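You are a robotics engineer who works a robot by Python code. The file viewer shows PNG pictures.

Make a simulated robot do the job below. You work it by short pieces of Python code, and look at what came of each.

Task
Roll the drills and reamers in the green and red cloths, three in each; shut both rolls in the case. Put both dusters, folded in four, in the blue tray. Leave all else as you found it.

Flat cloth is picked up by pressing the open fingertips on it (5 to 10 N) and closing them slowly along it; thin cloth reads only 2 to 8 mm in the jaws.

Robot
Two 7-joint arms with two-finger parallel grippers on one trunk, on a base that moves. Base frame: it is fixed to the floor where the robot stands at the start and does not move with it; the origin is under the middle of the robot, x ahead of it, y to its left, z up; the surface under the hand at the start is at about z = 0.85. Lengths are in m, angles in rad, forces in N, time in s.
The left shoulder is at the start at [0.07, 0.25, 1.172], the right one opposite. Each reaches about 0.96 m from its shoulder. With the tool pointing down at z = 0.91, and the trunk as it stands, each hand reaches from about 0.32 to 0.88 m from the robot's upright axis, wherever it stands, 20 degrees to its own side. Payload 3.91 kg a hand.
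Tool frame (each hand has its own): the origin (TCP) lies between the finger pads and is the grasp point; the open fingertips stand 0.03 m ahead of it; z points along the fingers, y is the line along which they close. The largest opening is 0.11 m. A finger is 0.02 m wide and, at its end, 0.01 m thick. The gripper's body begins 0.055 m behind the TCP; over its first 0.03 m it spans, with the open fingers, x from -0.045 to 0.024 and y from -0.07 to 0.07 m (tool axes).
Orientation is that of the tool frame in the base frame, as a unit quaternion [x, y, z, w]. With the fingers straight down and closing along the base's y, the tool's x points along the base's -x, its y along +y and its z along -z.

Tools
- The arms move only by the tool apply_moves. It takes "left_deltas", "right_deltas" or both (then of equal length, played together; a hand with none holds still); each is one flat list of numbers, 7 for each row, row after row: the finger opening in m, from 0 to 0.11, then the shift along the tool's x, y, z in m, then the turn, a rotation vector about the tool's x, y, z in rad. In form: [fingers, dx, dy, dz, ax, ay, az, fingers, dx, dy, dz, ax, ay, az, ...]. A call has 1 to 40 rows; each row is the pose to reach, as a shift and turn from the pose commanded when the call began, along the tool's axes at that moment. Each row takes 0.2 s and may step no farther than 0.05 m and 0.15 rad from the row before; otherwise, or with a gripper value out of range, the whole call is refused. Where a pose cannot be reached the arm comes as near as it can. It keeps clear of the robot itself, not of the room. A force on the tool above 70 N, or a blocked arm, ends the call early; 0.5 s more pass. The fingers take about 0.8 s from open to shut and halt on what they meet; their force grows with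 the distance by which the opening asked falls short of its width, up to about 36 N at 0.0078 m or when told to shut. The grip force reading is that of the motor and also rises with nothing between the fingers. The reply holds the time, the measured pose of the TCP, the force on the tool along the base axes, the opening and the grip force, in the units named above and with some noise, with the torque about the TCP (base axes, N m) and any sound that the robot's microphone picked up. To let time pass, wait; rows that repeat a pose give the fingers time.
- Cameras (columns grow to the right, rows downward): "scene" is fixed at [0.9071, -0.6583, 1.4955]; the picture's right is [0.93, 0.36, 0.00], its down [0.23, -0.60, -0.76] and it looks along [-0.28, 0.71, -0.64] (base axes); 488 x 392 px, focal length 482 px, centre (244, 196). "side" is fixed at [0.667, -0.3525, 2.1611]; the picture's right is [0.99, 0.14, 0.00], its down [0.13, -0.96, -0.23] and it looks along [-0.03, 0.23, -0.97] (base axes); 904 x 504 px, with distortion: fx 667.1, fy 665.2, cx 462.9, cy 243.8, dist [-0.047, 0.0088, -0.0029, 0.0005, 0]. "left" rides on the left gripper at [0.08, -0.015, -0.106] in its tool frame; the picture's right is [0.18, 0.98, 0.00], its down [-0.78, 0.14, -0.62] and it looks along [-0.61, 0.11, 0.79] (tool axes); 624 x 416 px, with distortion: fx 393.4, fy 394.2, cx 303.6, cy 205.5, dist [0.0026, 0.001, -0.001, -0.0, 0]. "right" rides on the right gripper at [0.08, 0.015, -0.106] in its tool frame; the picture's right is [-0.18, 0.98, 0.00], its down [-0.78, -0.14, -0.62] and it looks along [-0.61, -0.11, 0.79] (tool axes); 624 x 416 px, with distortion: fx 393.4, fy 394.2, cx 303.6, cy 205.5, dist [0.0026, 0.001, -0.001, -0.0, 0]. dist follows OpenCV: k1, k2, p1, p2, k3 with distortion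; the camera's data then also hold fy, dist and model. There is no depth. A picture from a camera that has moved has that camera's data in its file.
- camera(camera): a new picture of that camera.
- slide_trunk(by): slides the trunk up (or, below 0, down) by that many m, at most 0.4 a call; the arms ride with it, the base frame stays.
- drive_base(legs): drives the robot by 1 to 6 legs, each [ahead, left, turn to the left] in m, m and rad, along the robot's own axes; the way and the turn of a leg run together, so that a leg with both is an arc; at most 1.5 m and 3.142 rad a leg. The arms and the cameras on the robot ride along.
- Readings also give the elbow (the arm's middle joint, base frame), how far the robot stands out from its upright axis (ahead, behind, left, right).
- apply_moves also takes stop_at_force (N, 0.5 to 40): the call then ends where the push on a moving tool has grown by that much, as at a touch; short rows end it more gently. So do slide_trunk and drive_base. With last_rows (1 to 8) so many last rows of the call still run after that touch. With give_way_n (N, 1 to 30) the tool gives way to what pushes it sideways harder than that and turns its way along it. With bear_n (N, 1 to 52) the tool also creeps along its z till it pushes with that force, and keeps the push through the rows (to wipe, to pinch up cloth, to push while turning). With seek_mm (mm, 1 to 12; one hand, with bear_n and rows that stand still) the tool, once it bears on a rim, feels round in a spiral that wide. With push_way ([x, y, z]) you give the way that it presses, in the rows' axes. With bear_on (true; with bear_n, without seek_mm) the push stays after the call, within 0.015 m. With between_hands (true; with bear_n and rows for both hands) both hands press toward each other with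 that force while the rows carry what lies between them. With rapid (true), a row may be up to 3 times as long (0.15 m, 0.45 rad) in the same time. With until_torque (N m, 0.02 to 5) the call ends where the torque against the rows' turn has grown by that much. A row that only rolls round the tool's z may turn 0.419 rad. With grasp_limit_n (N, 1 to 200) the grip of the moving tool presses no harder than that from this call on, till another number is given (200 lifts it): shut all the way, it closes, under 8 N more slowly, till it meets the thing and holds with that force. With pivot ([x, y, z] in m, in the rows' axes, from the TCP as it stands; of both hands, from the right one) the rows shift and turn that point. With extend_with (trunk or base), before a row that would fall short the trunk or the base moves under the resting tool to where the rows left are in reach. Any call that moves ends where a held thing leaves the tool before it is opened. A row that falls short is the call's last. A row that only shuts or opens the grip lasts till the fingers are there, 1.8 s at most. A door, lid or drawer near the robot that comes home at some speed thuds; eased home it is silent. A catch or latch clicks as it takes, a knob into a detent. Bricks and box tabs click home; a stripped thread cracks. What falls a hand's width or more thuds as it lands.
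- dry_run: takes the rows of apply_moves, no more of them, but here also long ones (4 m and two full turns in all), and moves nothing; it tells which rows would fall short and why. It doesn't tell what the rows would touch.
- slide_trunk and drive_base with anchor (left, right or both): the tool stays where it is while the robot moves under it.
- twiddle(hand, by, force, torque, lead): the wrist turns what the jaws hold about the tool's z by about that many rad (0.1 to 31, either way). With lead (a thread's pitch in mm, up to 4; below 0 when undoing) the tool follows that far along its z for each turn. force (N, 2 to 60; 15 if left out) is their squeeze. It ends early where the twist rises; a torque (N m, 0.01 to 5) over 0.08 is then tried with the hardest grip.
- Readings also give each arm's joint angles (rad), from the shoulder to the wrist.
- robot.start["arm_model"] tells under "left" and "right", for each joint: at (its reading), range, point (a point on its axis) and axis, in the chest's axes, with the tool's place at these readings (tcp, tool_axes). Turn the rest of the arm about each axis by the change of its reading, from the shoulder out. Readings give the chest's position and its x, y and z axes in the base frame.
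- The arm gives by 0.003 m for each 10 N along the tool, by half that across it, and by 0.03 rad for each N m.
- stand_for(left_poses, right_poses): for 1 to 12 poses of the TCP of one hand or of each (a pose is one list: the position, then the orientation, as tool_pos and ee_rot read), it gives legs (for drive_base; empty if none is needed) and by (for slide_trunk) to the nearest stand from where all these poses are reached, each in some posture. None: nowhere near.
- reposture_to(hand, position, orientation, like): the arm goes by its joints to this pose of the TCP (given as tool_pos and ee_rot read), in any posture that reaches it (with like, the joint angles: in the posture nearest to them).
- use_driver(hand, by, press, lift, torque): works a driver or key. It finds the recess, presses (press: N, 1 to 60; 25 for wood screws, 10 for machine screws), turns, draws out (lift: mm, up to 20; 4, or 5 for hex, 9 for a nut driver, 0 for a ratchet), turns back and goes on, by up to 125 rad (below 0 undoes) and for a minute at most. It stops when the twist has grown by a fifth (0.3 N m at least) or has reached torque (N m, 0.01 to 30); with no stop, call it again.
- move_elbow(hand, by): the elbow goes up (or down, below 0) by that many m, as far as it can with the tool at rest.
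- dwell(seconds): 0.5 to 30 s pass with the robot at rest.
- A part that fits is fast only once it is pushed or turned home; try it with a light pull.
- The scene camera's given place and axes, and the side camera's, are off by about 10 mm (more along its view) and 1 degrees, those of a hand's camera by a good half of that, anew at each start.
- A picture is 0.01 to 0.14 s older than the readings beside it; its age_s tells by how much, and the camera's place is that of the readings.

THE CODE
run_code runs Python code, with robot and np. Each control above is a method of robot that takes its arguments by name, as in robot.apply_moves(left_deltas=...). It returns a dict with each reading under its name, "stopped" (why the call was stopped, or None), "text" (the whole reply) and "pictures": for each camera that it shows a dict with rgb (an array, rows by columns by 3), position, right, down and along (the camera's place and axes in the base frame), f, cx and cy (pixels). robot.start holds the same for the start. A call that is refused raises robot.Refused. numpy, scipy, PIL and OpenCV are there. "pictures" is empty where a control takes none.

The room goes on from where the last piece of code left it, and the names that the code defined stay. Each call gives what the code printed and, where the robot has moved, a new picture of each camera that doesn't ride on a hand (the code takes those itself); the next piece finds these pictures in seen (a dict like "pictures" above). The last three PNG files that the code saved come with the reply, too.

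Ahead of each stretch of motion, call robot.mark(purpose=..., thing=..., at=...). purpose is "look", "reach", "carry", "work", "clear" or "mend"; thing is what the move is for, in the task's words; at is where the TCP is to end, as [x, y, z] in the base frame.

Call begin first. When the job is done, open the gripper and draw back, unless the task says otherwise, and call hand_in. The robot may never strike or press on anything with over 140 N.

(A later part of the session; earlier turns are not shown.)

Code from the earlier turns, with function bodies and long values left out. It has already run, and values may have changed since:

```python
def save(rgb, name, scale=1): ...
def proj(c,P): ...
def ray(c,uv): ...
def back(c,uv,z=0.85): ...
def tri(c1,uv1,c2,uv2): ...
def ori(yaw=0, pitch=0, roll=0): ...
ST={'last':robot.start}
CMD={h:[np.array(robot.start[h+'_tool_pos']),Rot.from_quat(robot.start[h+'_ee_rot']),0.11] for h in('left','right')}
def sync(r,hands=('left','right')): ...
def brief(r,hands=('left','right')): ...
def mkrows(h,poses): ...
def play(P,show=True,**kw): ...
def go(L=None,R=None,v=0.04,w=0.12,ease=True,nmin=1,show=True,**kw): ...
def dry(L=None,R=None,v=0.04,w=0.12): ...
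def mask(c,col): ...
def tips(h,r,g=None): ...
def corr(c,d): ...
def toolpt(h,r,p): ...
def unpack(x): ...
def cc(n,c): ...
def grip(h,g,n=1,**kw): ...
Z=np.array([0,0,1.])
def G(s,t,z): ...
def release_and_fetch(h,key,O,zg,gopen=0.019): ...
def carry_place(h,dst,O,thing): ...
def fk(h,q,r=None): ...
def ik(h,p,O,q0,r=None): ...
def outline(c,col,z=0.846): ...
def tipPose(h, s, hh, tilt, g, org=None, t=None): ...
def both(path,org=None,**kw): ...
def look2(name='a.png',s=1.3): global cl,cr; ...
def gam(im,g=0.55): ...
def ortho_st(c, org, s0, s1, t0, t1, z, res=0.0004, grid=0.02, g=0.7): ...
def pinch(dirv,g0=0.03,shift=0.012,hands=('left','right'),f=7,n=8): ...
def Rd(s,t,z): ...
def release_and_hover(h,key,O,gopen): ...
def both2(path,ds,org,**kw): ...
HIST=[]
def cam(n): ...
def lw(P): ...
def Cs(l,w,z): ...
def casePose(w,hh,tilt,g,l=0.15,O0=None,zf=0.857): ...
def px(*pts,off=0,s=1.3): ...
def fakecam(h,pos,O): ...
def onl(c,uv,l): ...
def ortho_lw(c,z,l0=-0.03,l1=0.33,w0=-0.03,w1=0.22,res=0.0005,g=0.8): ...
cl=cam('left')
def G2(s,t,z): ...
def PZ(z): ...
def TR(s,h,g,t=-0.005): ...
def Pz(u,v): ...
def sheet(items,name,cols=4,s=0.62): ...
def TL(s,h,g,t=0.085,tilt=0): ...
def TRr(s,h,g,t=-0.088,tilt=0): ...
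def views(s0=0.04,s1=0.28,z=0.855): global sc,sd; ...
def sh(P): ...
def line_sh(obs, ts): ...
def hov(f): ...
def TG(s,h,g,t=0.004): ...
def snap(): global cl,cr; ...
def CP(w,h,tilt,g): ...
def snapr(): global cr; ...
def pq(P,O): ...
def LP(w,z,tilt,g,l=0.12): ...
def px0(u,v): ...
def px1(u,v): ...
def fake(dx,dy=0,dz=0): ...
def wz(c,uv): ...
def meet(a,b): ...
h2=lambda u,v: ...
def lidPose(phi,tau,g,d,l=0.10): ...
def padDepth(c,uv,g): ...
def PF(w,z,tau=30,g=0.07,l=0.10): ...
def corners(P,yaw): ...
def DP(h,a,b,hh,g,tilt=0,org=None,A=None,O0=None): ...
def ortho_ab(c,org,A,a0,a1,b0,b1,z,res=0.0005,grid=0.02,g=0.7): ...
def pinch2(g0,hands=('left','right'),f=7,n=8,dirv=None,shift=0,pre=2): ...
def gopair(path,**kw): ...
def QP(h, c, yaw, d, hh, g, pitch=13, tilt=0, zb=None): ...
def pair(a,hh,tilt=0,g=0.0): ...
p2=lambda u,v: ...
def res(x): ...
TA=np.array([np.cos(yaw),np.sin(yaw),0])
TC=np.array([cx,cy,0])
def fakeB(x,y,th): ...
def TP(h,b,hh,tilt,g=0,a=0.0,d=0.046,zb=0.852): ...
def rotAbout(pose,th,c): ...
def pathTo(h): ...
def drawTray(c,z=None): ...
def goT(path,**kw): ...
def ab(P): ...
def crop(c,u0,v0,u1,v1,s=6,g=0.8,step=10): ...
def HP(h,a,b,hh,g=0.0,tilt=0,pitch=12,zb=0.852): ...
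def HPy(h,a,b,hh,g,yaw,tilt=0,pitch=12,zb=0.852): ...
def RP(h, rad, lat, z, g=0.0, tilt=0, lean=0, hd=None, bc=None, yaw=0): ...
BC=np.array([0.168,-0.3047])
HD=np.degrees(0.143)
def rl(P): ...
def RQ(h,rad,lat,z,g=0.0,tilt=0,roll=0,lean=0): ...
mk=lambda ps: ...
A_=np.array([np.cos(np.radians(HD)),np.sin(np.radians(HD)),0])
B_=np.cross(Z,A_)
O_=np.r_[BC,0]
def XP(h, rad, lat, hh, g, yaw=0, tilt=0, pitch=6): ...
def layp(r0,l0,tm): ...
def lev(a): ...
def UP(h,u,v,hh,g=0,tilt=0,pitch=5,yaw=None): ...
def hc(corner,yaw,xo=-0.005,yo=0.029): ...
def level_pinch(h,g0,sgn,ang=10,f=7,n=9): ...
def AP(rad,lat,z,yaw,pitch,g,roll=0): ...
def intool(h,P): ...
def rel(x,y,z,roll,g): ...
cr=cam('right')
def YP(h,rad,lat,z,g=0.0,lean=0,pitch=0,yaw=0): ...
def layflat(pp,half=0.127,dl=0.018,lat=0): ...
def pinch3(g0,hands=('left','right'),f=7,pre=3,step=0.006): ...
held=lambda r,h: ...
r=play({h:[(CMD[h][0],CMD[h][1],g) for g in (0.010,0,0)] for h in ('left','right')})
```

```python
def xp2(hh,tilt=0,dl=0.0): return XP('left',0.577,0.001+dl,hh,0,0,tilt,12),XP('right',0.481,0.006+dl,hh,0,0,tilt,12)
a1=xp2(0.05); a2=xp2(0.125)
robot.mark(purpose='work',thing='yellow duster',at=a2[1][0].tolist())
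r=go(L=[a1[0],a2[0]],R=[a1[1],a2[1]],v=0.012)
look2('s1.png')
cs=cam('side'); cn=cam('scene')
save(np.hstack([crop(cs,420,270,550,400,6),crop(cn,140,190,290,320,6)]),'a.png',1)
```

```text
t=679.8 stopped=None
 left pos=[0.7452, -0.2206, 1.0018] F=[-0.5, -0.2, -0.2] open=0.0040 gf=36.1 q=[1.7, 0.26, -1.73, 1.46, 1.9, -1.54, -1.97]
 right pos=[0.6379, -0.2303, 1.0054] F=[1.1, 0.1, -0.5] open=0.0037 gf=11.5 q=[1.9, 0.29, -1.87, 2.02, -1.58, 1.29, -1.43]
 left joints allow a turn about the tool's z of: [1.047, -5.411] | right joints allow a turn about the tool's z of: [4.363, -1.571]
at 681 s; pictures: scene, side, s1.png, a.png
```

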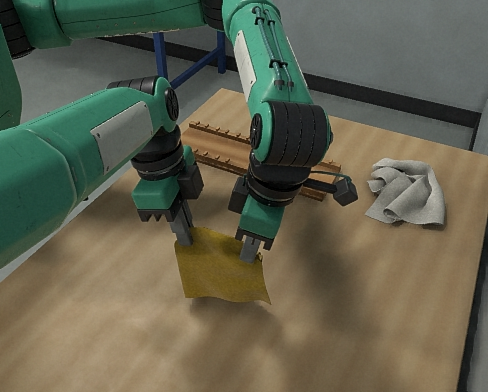

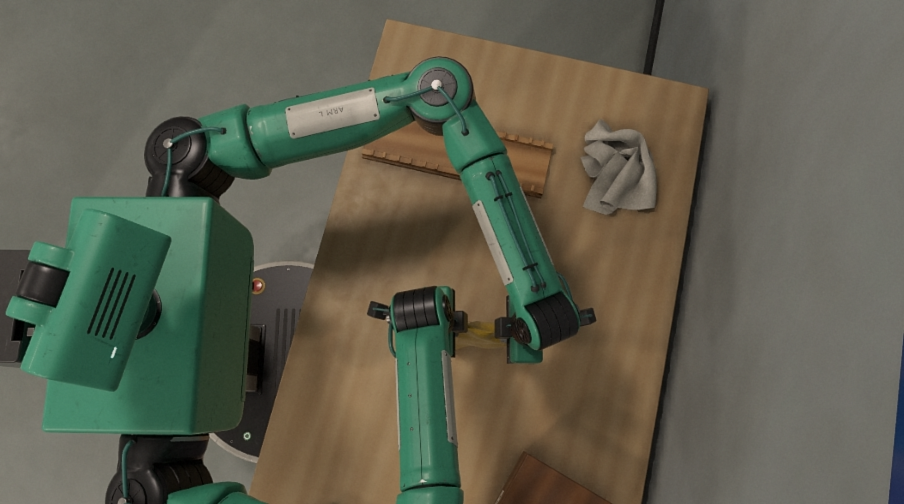

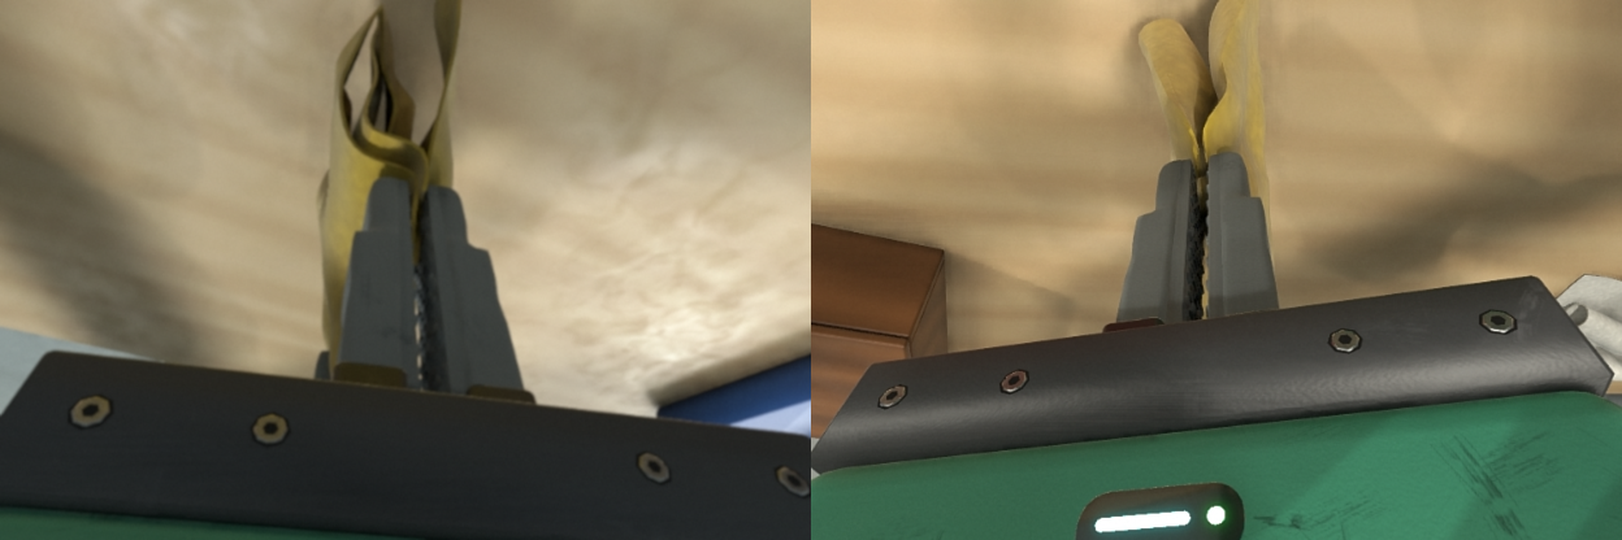

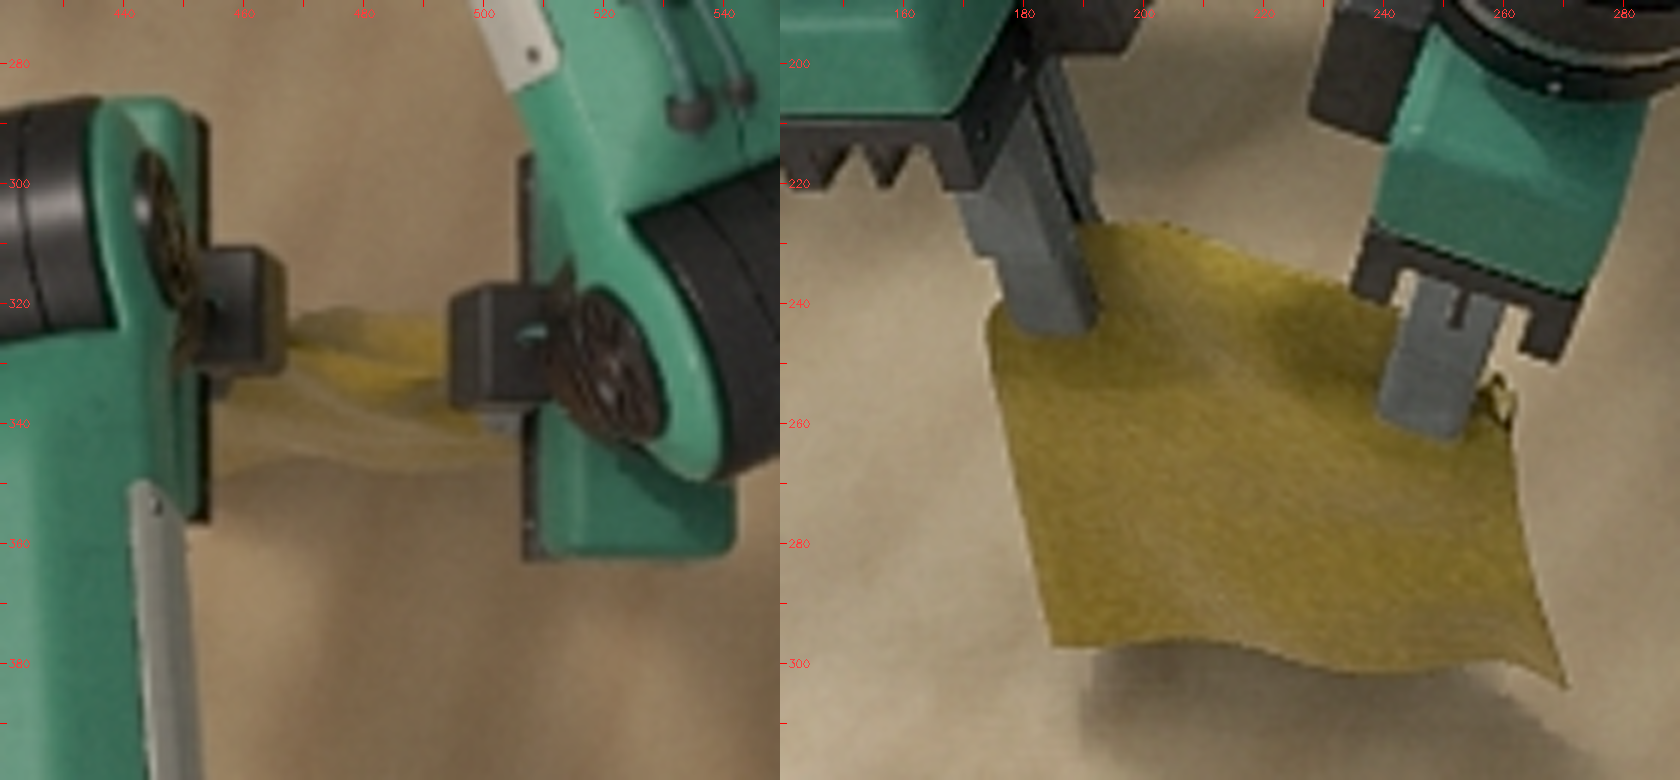

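```python
ang=54.3
pre=[rotAbout(TP(h,-0.03,0.165,0,d=0.048),ang,BC) for h in ('left','right')]
dry(L=[pre[0]],R=[pre[1]])
robot.mark(purpose='carry',thing='yellow duster',at=TP('right',0.03,0.014,-25,d=0.048)[0].tolist())
r=go(L=[pre[0]],R=[pre[1]],v=0.02,w=0.07)
if not r['stopped'] and r['right_opening']>0.003 and r['left_opening']>0.003:
    r=robot.drive_base(legs=[[0,0,-0.925]]); ST['last']=r; sync(r); brief(r); print(r['robot x, y, heading'])
look2('s1.png')
```

```text
5 rows: every row is in reach
t=683.7 stopped=None
 left pos=[0.7679, -0.2724, 1.0452] F=[0.1, -0.2, 0.0] open=0.0040 gf=35.8 q=[1.76, 0.17, -1.7, 1.35, 1.97, -1.5, -1.51]
 right pos=[0.6801, -0.3355, 1.0485] F=[0.9, 0.4, -0.2] open=0.0037 gf=11.4 q=[1.95, 0.65, -1.84, 2.11, -1.51, 1.27, -2.18]
 left joints allow a turn about the tool's z of: [1.396, -4.887] | right joints allow a turn about the tool's z of: [5.236, -0.698]
t=686.8 stopped=None
 left pos=[0.5519, -0.7652, 1.0452] F=[-0.8, 0.2, -0.4] open=0.0040 gf=35.6 q=[1.75, 0.17, -1.7, 1.35, 1.97, -1.5, -1.5]
 right pos=[0.4482, -0.7322, 1.0485] F=[0.7, 0.0, -0.4] open=0.0037 gf=10.9 q=[1.95, 0.64, -1.84, 2.11, -1.51, 1.27, -2.18]
[0.1688, -0.3027, -0.793]
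at 687 s; pictures: scene, side, s1.png
```

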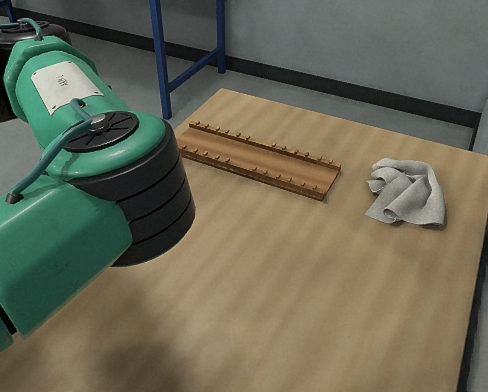

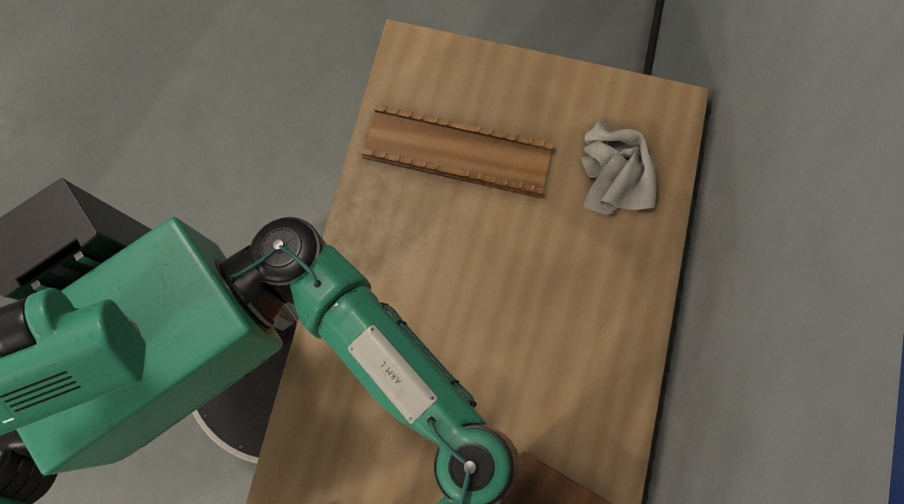

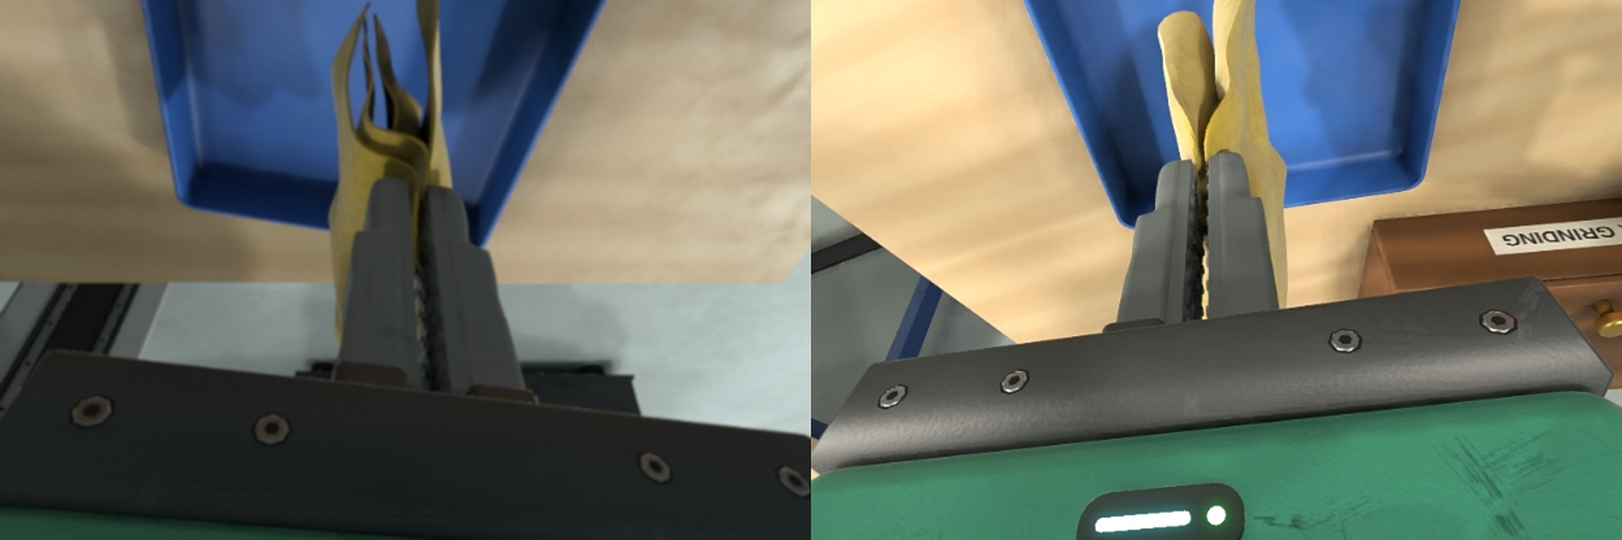

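```python
print(ab(back(cl,np.array([[136,158],[371,190],[111,0],[466,0]]),0.884)))
print(ab(back(cr,np.array([[239,175],[472,143],[164,0],[499,0]]),0.884)))
for h in ('left','right'): print(ab(CMD[h][0]+CMD[h][1].apply([0,0,0.03])))
def TT(path,d=0.048,a=0.0,zb=0.852): return dict(L=[TP('left',*p,d=d,a=a,zb=zb) for p in path],R=[TP('right',*p,d=d,a=a,zb=zb) for p in path])
path=[(-0.10,0.155,0),(-0.13,0.125,0),(-0.115,0.11,-3),(-0.07,0.095,-9),(-0.025,0.068,-17),(0.01,0.036,-25),(0.03,0.014,-30)]
dry(**TT(path),v=0.02)
```

```text
[[-0.1008  0.1047  0.884 ]
 [-0.0926 -0.1011  0.884 ]
 [ 0.0309  0.1026  0.884 ]
 [ 0.0745 -0.1024  0.884 ]]
[[ 0.098  -0.1029  0.884 ]
 [ 0.1002  0.107   0.884 ]
 [-0.0596 -0.1041  0.884 ]
 [-0.0215  0.1049  0.884 ]]
[[ 0.0522 -0.0207  1.0158]]
[[-0.0444 -0.0223  1.0191]]
20 rows: every row is in reach
at 687 s; pictures: scene, side
```

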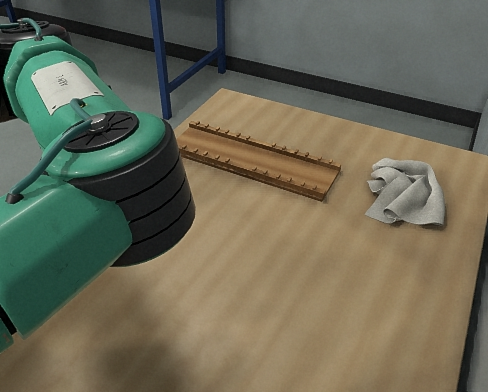

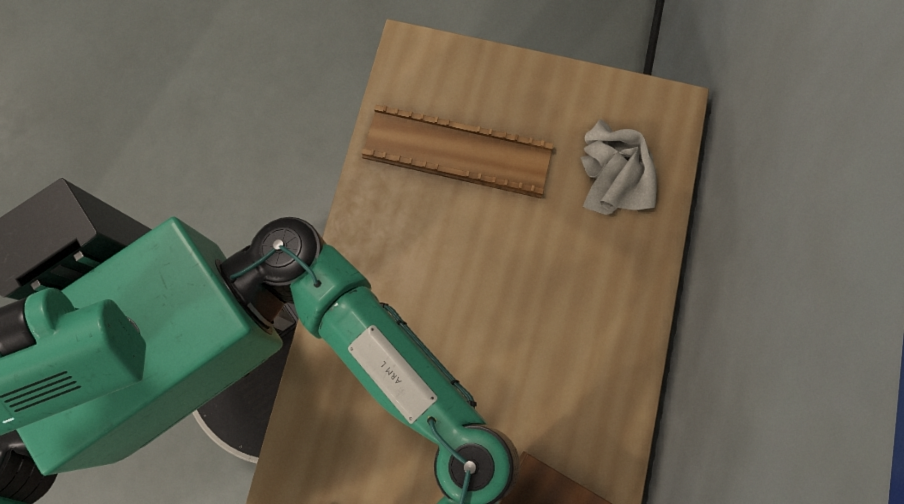

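```python
path=[(-0.10,0.155,0),(-0.128,0.128,0),(-0.115,0.11,-3),(-0.07,0.095,-9),(-0.025,0.068,-16),(0.008,0.038,-23),(0.026,0.014,-27)]
robot.mark(purpose='carry',thing='yellow duster',at=TP('right',0.026,0.014,-27,d=0.048)[0].tolist())
r=go(**TT(path),v=[0.025,0.018,0.012,0.014,0.014,0.012,0.008],w=0.06)
look2('s1.png')
```

```text
t=693.1 stopped=None
 left pos=[0.5669, -0.7066, 0.8925] F=[-0.3, 0.5, 1.7] open=0.0040 gf=36.5 q=[1.47, 0.51, -1.76, 1.74, 1.62, -0.87, -1.56]
 right pos=[0.4642, -0.6721, 0.8962] F=[1.1, -0.7, -0.1] open=0.0037 gf=11.1 q=[1.74, 0.2, -2.07, 2.07, -1.95, 1.51, -1.73]
 left joints allow a turn about the tool's z of: [1.396, -5.236] | right joints allow a turn about the tool's z of: [5.061, -1.396]
at 693 s; pictures: scene, side, s1.png
```

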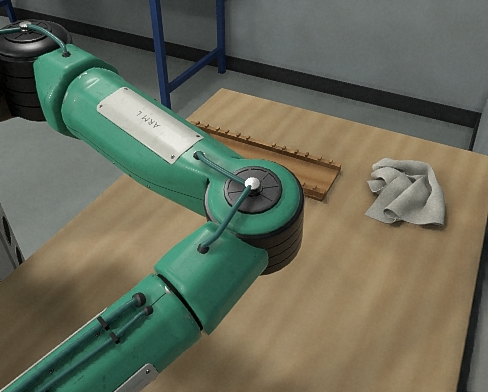

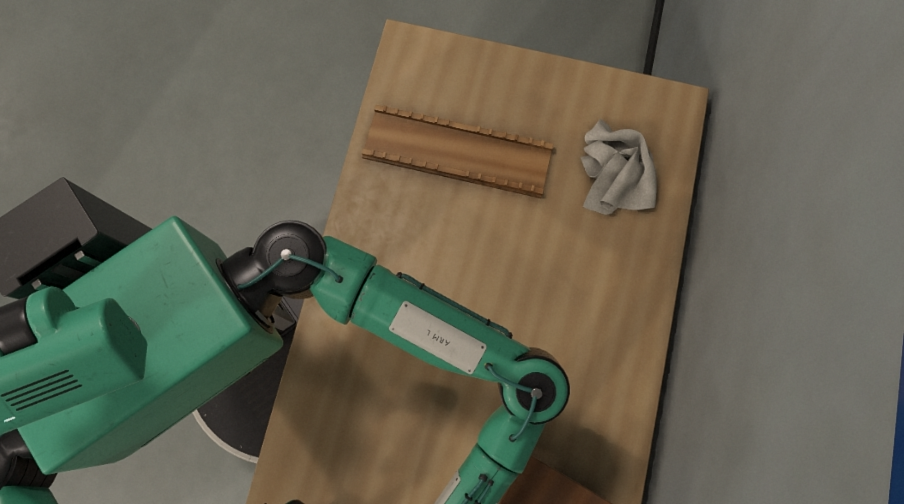

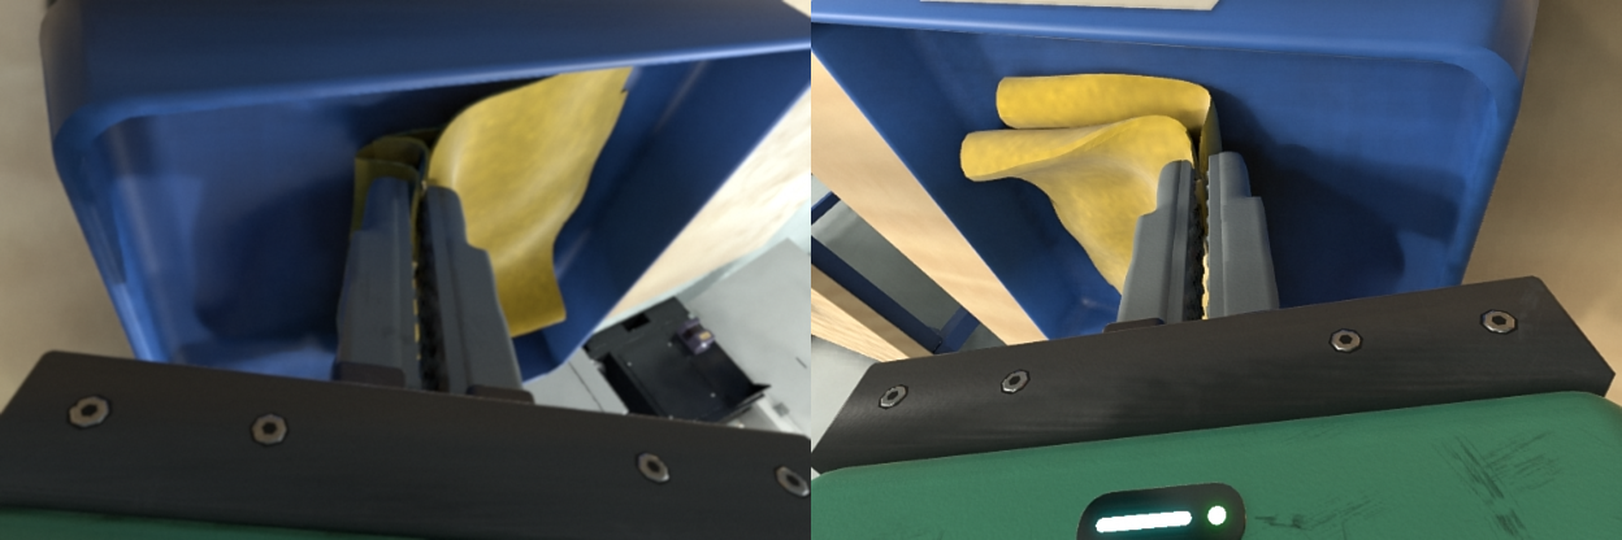

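```python
path=[(0.032,0.016,-27,0.016),(0.048,0.036,-27,0.02),(0.066,0.062,-24,0.022)]
K=TT(path)
K['L']+= [TP('left',0.04,0.10,-12,0.03,d=0.08),TP('left',0.0,0.125,0,0.04,d=0.135)]
K['R']+= [TP('right',0.04,0.10,-12,0.03,d=0.08),TP('right',0.0,0.125,0,0.04,d=0.135)]
robot.mark(purpose='clear',thing='yellow duster',at=K['R'][-1][0].tolist())
r=go(**K,v=[0.003,0.008,0.012,0.025,0.03],w=0.09)
look2('s1.png')
```

```text
t=696.7 stopped=None
 left pos=[0.6371, -0.7721, 1.006] F=[-0.5, 0.0, -0.1] open=0.0403 gf=0.1 q=[1.7, 0.21, -1.75, 1.18, 1.95, -1.5, -1.74]
 right pos=[0.369, -0.6822, 1.0096] F=[0.4, -0.2, -0.5] open=0.0407 gf=0.2 q=[1.84, 0.74, -1.79, 2.4, -1.67, 1.32, -1.96]
 left joints allow a turn about the tool's z of: [1.222, -5.061] | right joints allow a turn about the tool's z of: [4.887, -1.047]
at 697 s; pictures: scene, side, s1.png
```

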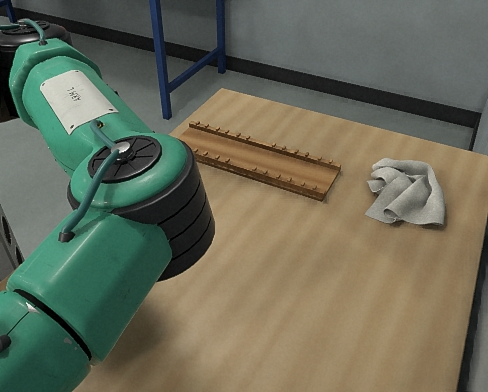

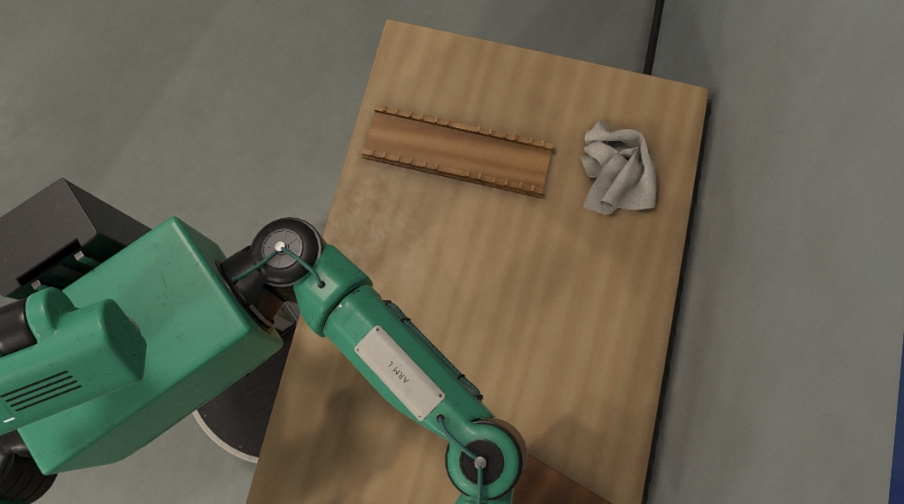

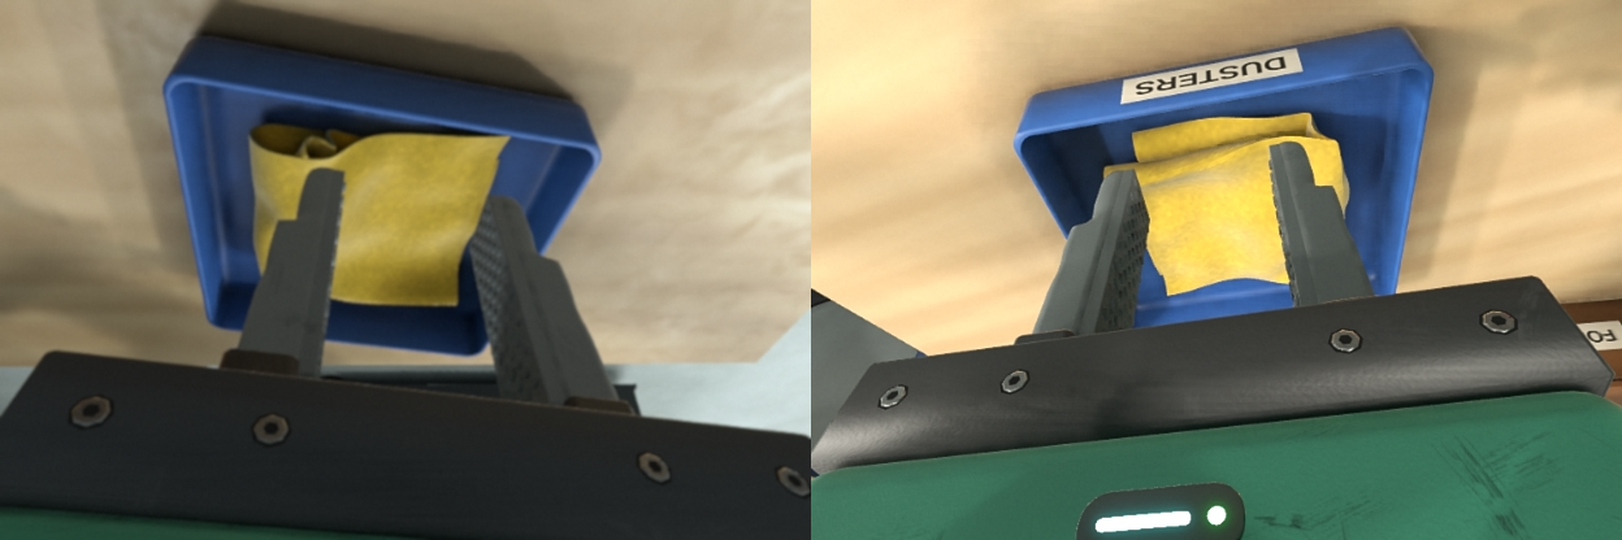

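```python
save(np.hstack([crop(cl,170,70,410,260,3.4,0.6,20),crop(cr,200,60,440,250,3.4,1.2,20)]),'a.png',1)
o1=ortho_ab(cl,np.r_[TC[:2],0],TA,-0.12,0.12,-0.12,0.12,0.862,0.0004); o2=ortho_ab(cr,np.r_[TC[:2],0],TA,-0.12,0.12,-0.12,0.12,0.862,0.0004,g=1.2)
save(np.hstack([o1,o2]),'b.png',1.2)
save(crop(cl,180,85,300,145,11,0.45,10),'c.png',1)
```

```text
at 697 s; pictures: a.png, b.png, c.png
```

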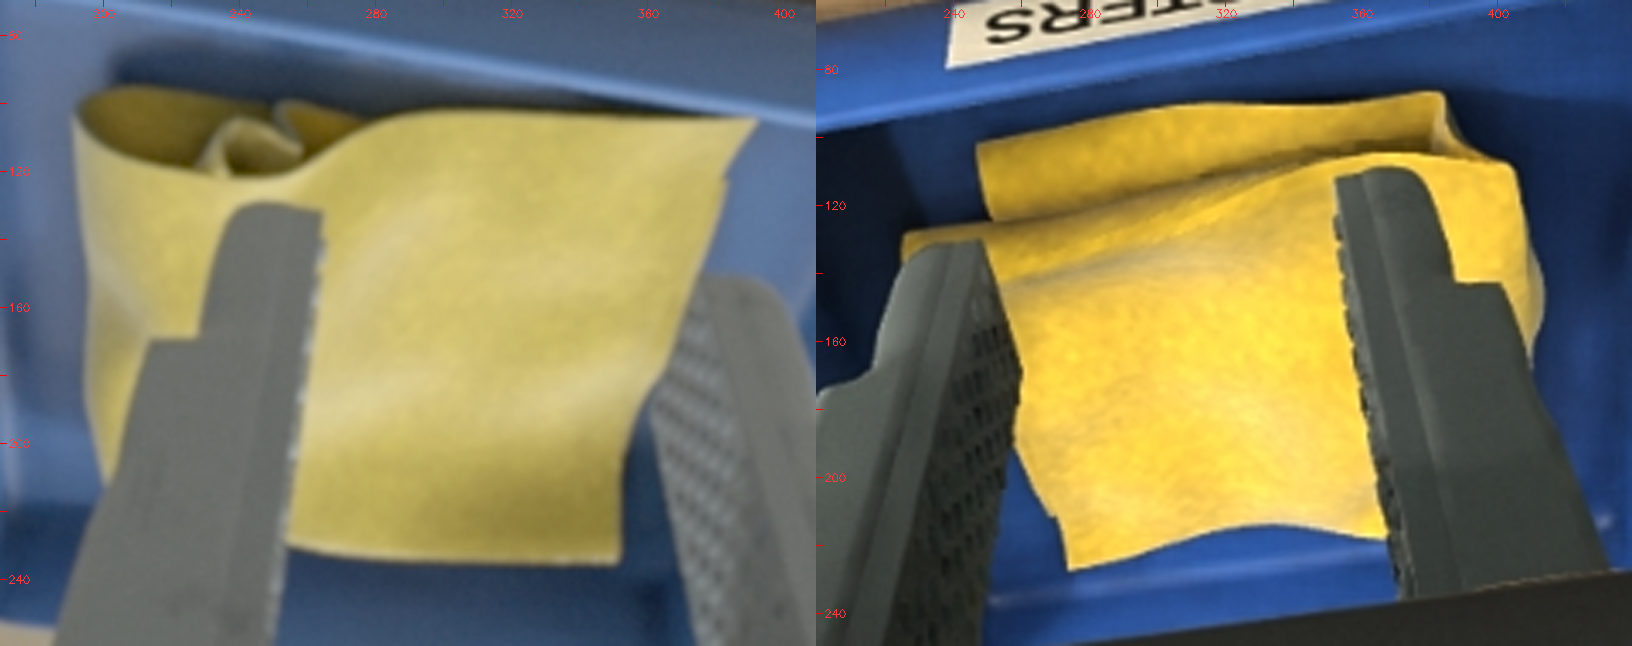

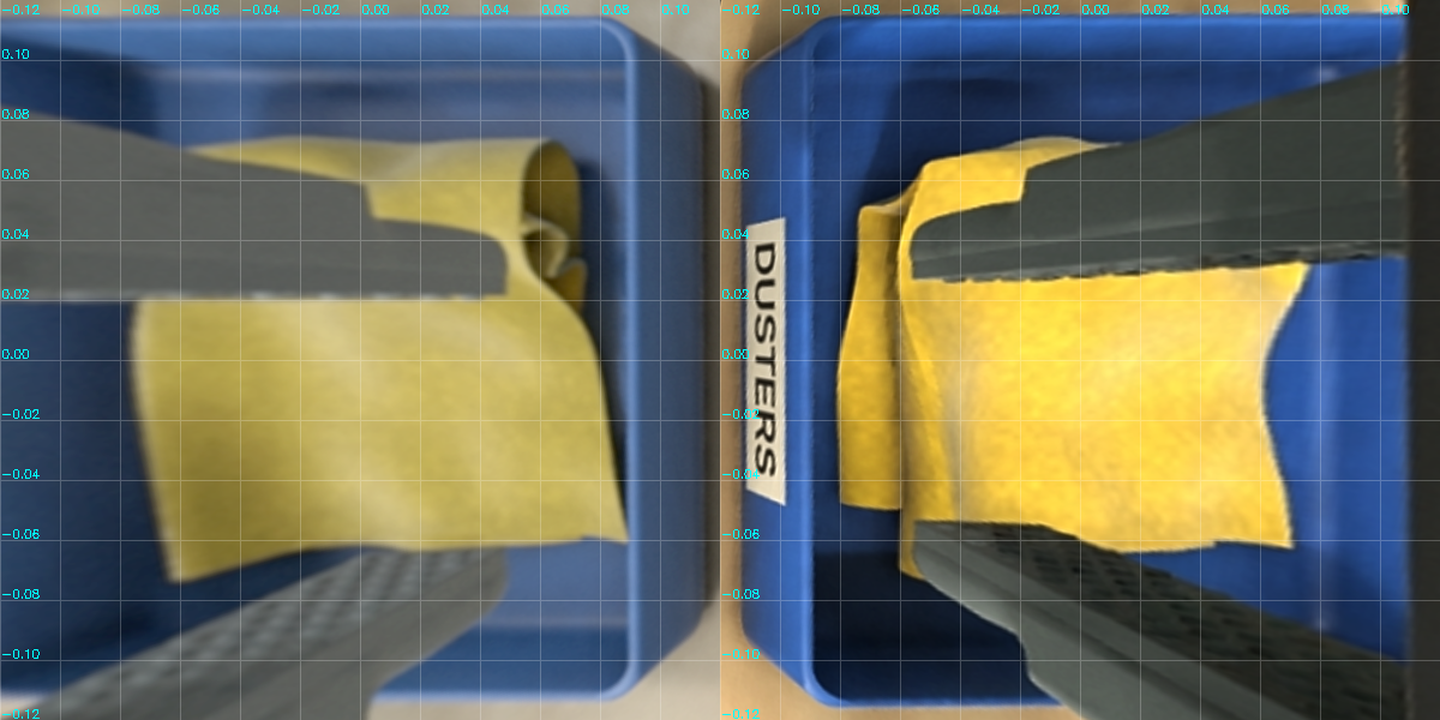

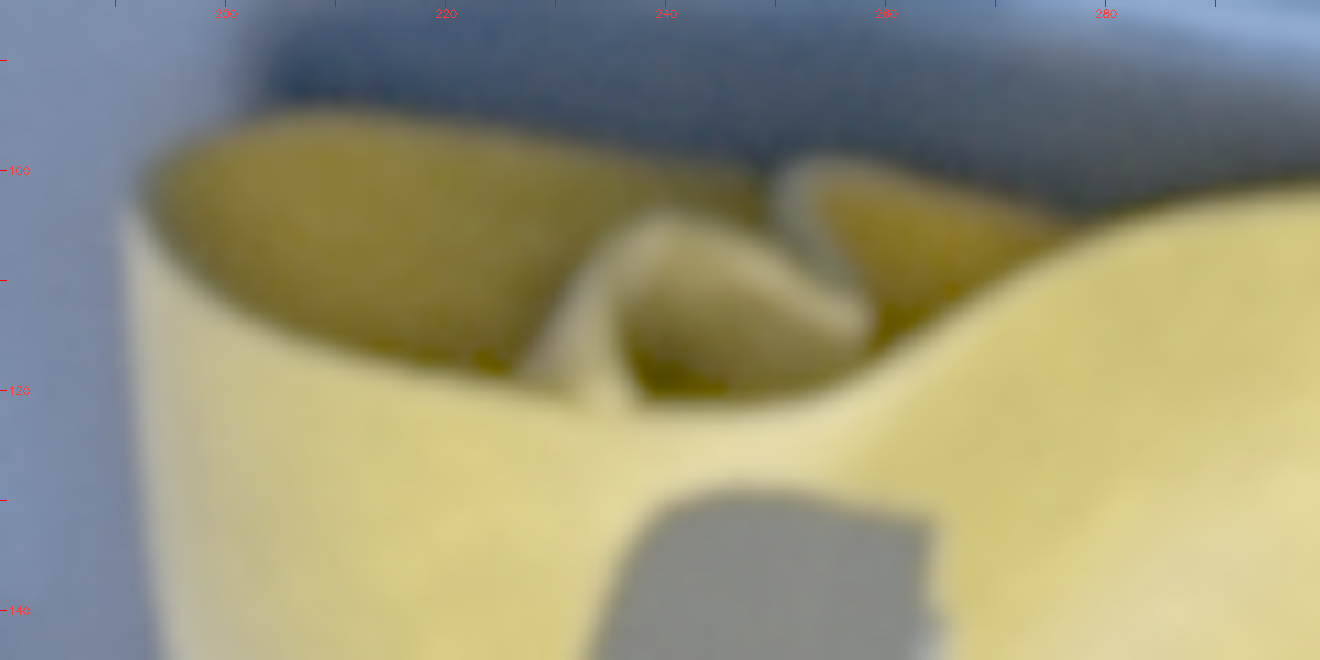

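```python
def avgcam(n,k=6):
    cs_=[cam(n) for _ in range(k)]; c=dict(cs_[0]); c['rgb']=np.mean([x['rgb'] for x in cs_],axis=0); return c
cs=avgcam('side'); cn=avgcam('scene')
save(crop(cs,570,112,670,222,10,1.0),'a.png',1); save(crop(cn,355,148,455,238,12,1.0),'b.png',1)
print(HIST.keys() if isinstance(HIST,dict) else len(HIST))
```

```text
300
at 697 s; pictures: a.png, b.png
```

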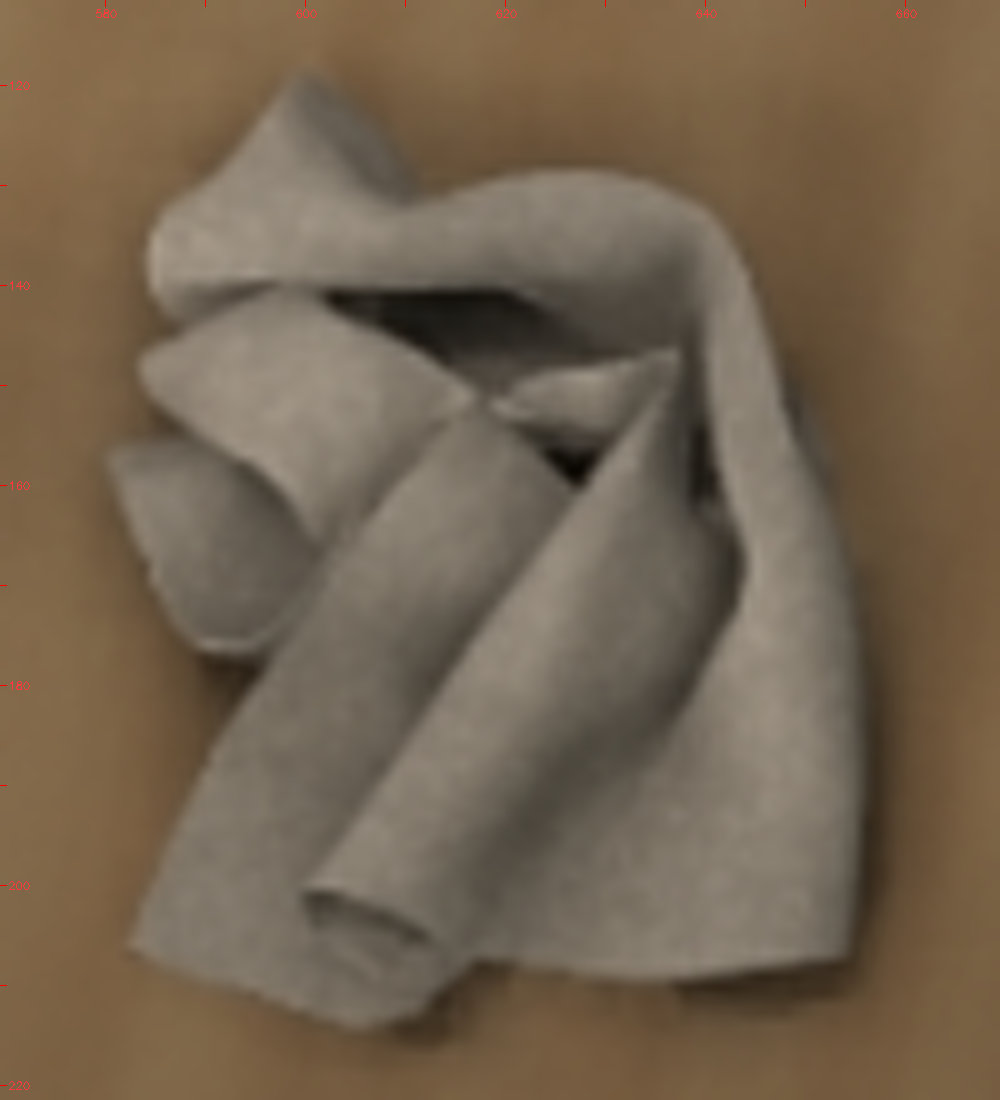

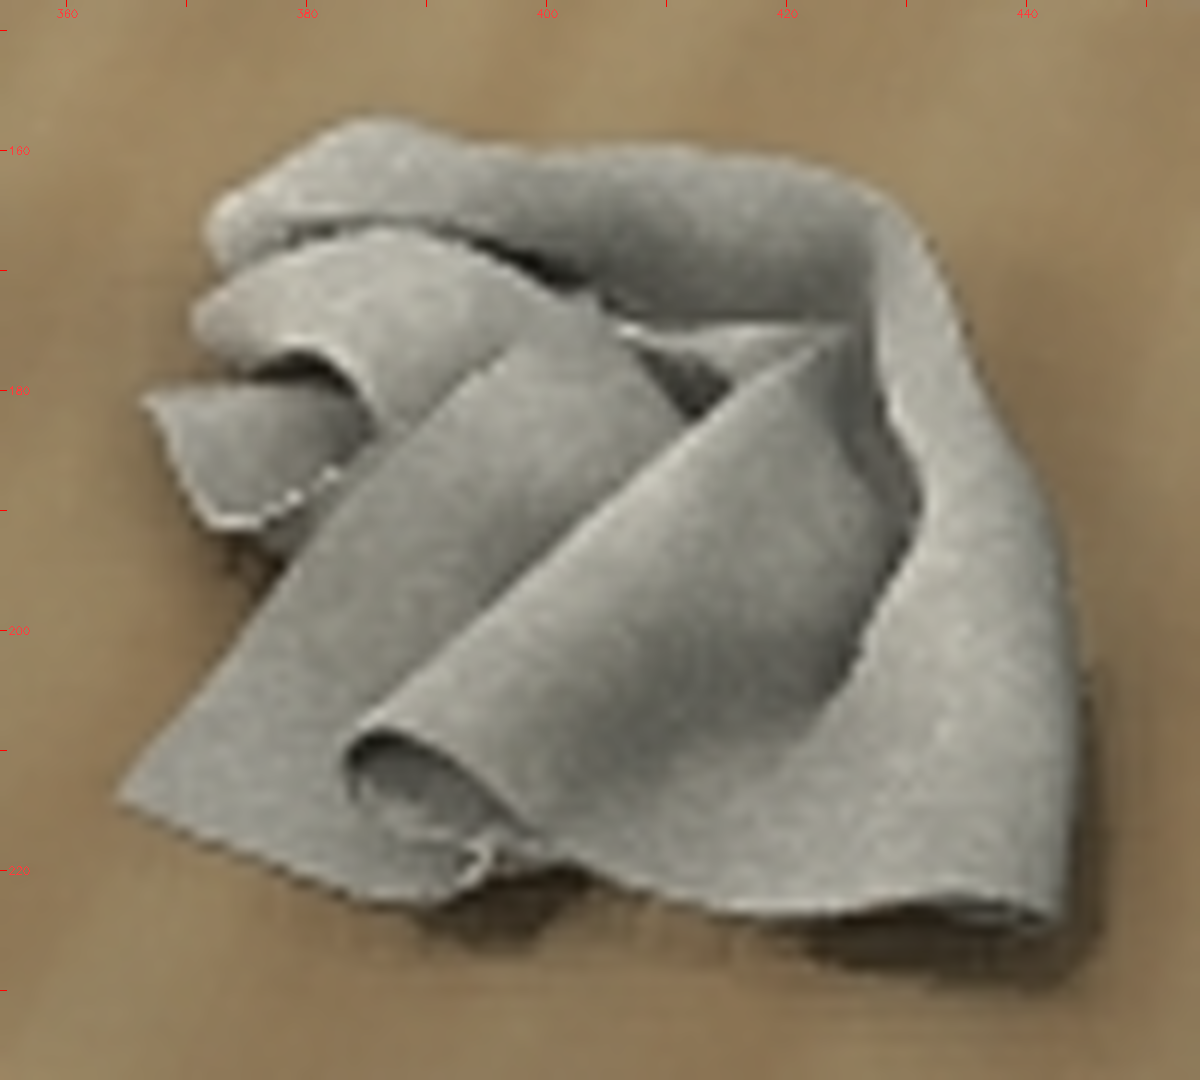

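```python
def setframe(r):
    global BC,HD,O_,A_,B_
    x,y,th=r['robot x, y, heading']; BC=np.array([x,y]); HD=np.degrees(th)
    O_=np.r_[BC,0]; A_=np.array([np.cos(th),np.sin(th),0]); B_=np.cross(Z,A_)
S_=cc('side',cs); N_=cc('scene',cn)
ps=np.array([[582.3,206],[580.3,157.5],[600.3,200.8],[654.5,207],[637,146.7],[616.5,152],[583.5,148],[606,214],[592,176.5]])
pn=np.array([[364.2,214],[366,180.8],[383.3,210.5],[442.5,224],[425.5,174.7],[402,172.5],[370.3,174.5],[387,222.8],[373.5,191.3]])
print(tri(S_,ps,N_,pn).round(4))
print(back(S_,ps[:1],0.847),back(N_,pn[:1],0.847))
print(back(S_,np.array([[590,190],[597,178],[594,210.5]]),0.85))
setframe(ST['last']); print(BC,HD)
Lp=AP(0.58,0.16,1.0,-85,0,0.048); Rp=AP(0.43,-0.20,1.02,-20,0,0.04)
dry(L=[Lp],R=[Rp])
```

```text
[[0.8764 0.0686 0.8313 0.0195]
 [0.8609 0.1727 0.8331 0.0221]
 [0.9102 0.0817 0.8414 0.0201]
 [1.0217 0.0838 0.8436 0.0202]
 [0.9728 0.2028 0.8613 0.0187]
 [0.9277 0.1809 0.8699 0.0226]
 [0.8654 0.1936 0.8362 0.0216]
 [0.924  0.0567 0.8355 0.0229]
 [0.8847 0.1289 0.8462 0.0264]]
[[0.88339299 0.06672116 0.847     ]] [[0.8679867  0.04604231 0.847     ]]
[[0.8955006  0.10199969 0.85      ]
 [0.90757338 0.12979957 0.85      ]
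 [0.90752902 0.0595182  0.85      ]]
[ 0.1688 -0.3027] -45.43555315387428
12 rows: every row is in reach
at 697 s; pictures: scene, side
```

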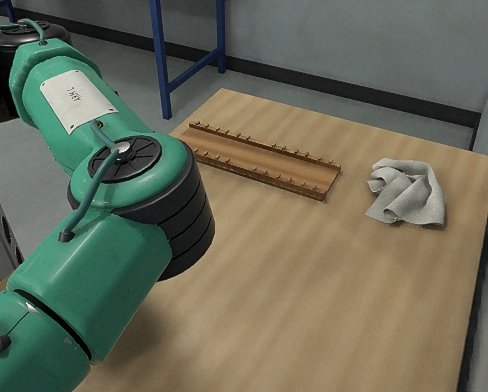

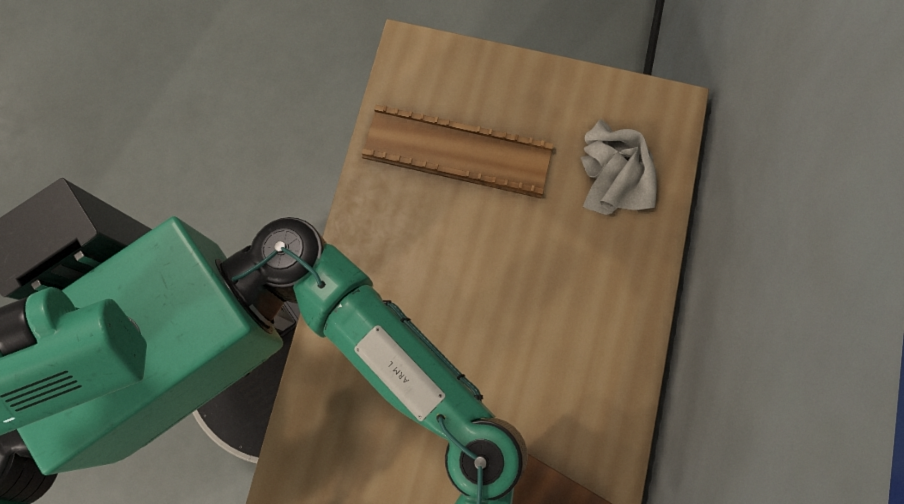

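```python
def WP(x,y,z,yaw,pitch,g,roll=0):
    O=ori(yaw,pitch,roll); return (np.array([x,y,z])-O.apply([0,0,0.03]),O,g)
hov=WP(0.885,0.085,0.925,-15,0,0.05)
robot.mark(purpose='reach',thing='white duster',at=hov[0].tolist())
r=go(L=[Lp],R=[Rp],v=0.04,w=0.13)
if not r['stopped']:
    r=robot.drive_base(legs=[[0,0,0.925]]); ST['last']=r; sync(r); setframe(r); brief(r); print(BC,HD)
    dry(L=[hov])
```

```text
t=699.9 stopped=None
 left pos=[0.689, -0.604, 1.03] F=[0.0, -0.1, 0.1] open=0.0473 gf=0.1 q=[1.94, 0.63, -1.95, 1.79, 1.83, -1.35, -0.4]
 right pos=[0.328, -0.7487, 1.0497] F=[-0.3, 0.0, 0.0] open=0.0407 gf=0.1 q=[1.94, 0.91, -1.8, 2.27, -1.36, 1.47, -1.47]
 left joints allow a turn about the tool's z of: [2.618, -3.665] | right joints allow a turn about the tool's z of: [4.538, -1.571]
t=702.5 stopped=None
 left pos=[0.7255, -0.0762, 1.0298] F=[0.0, 0.2, 0.0] open=0.0473 gf=0.0 q=[1.94, 0.63, -1.95, 1.79, 1.83, -1.35, -0.41]
 right pos=[0.6186, -0.4503, 1.0497] F=[-0.1, -0.3, 0.1] open=0.0407 gf=0.1 q=[1.94, 0.91, -1.8, 2.27, -1.36, 1.47, -1.47]
[ 0.1715 -0.3057] 6.64631042351755
11 rows: every row is in reach
at 702 s; pictures: scene, side
```

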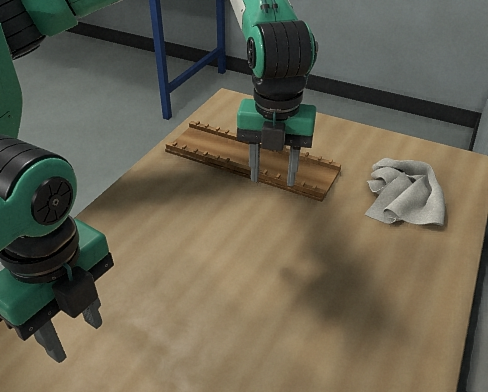

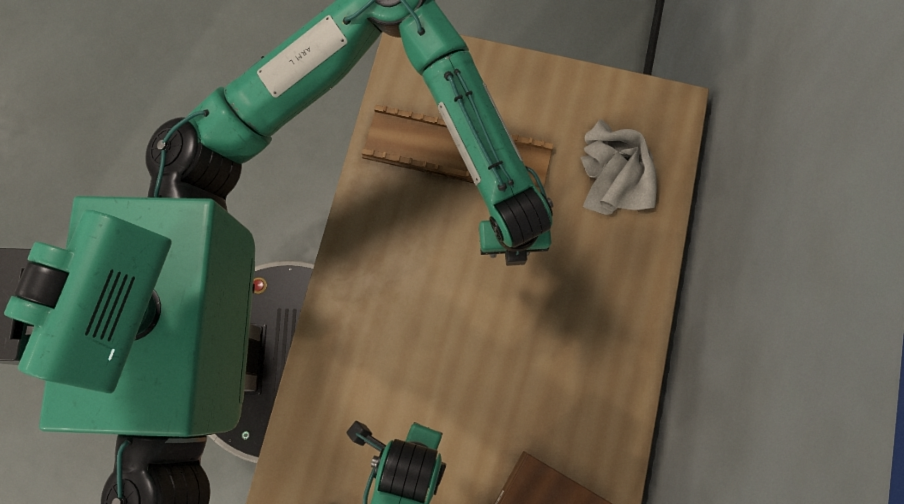

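```python
cl0=cam('left')
r=go(L=[hov],v=0.04,w=0.13)
print(r['left_elbow'])
cl=avgcam('left',3); save(gam(cl['rgb'],1.0),'a.png',2.2)
save(ortho_ab(cl,np.zeros(3),np.array([1.,0,0]),0.84,1.06,0.02,0.22,0.847,0.0002,g=1.1),'b.png',1)
```

```text
t=705.7 stopped=None
 left pos=[0.885, 0.0853, 0.956] F=[-0.3, 0.1, -0.1] open=0.0504 gf=0.0 q=[1.75, 0.54, -2.05, 1.06, 1.9, -1.31, 0.07]
 left joints allow a turn about the tool's z of: [2.967, -2.967]
[0.5341, 0.1822, 1.2359]
at 706 s; pictures: scene, side, a.png, b.png
```

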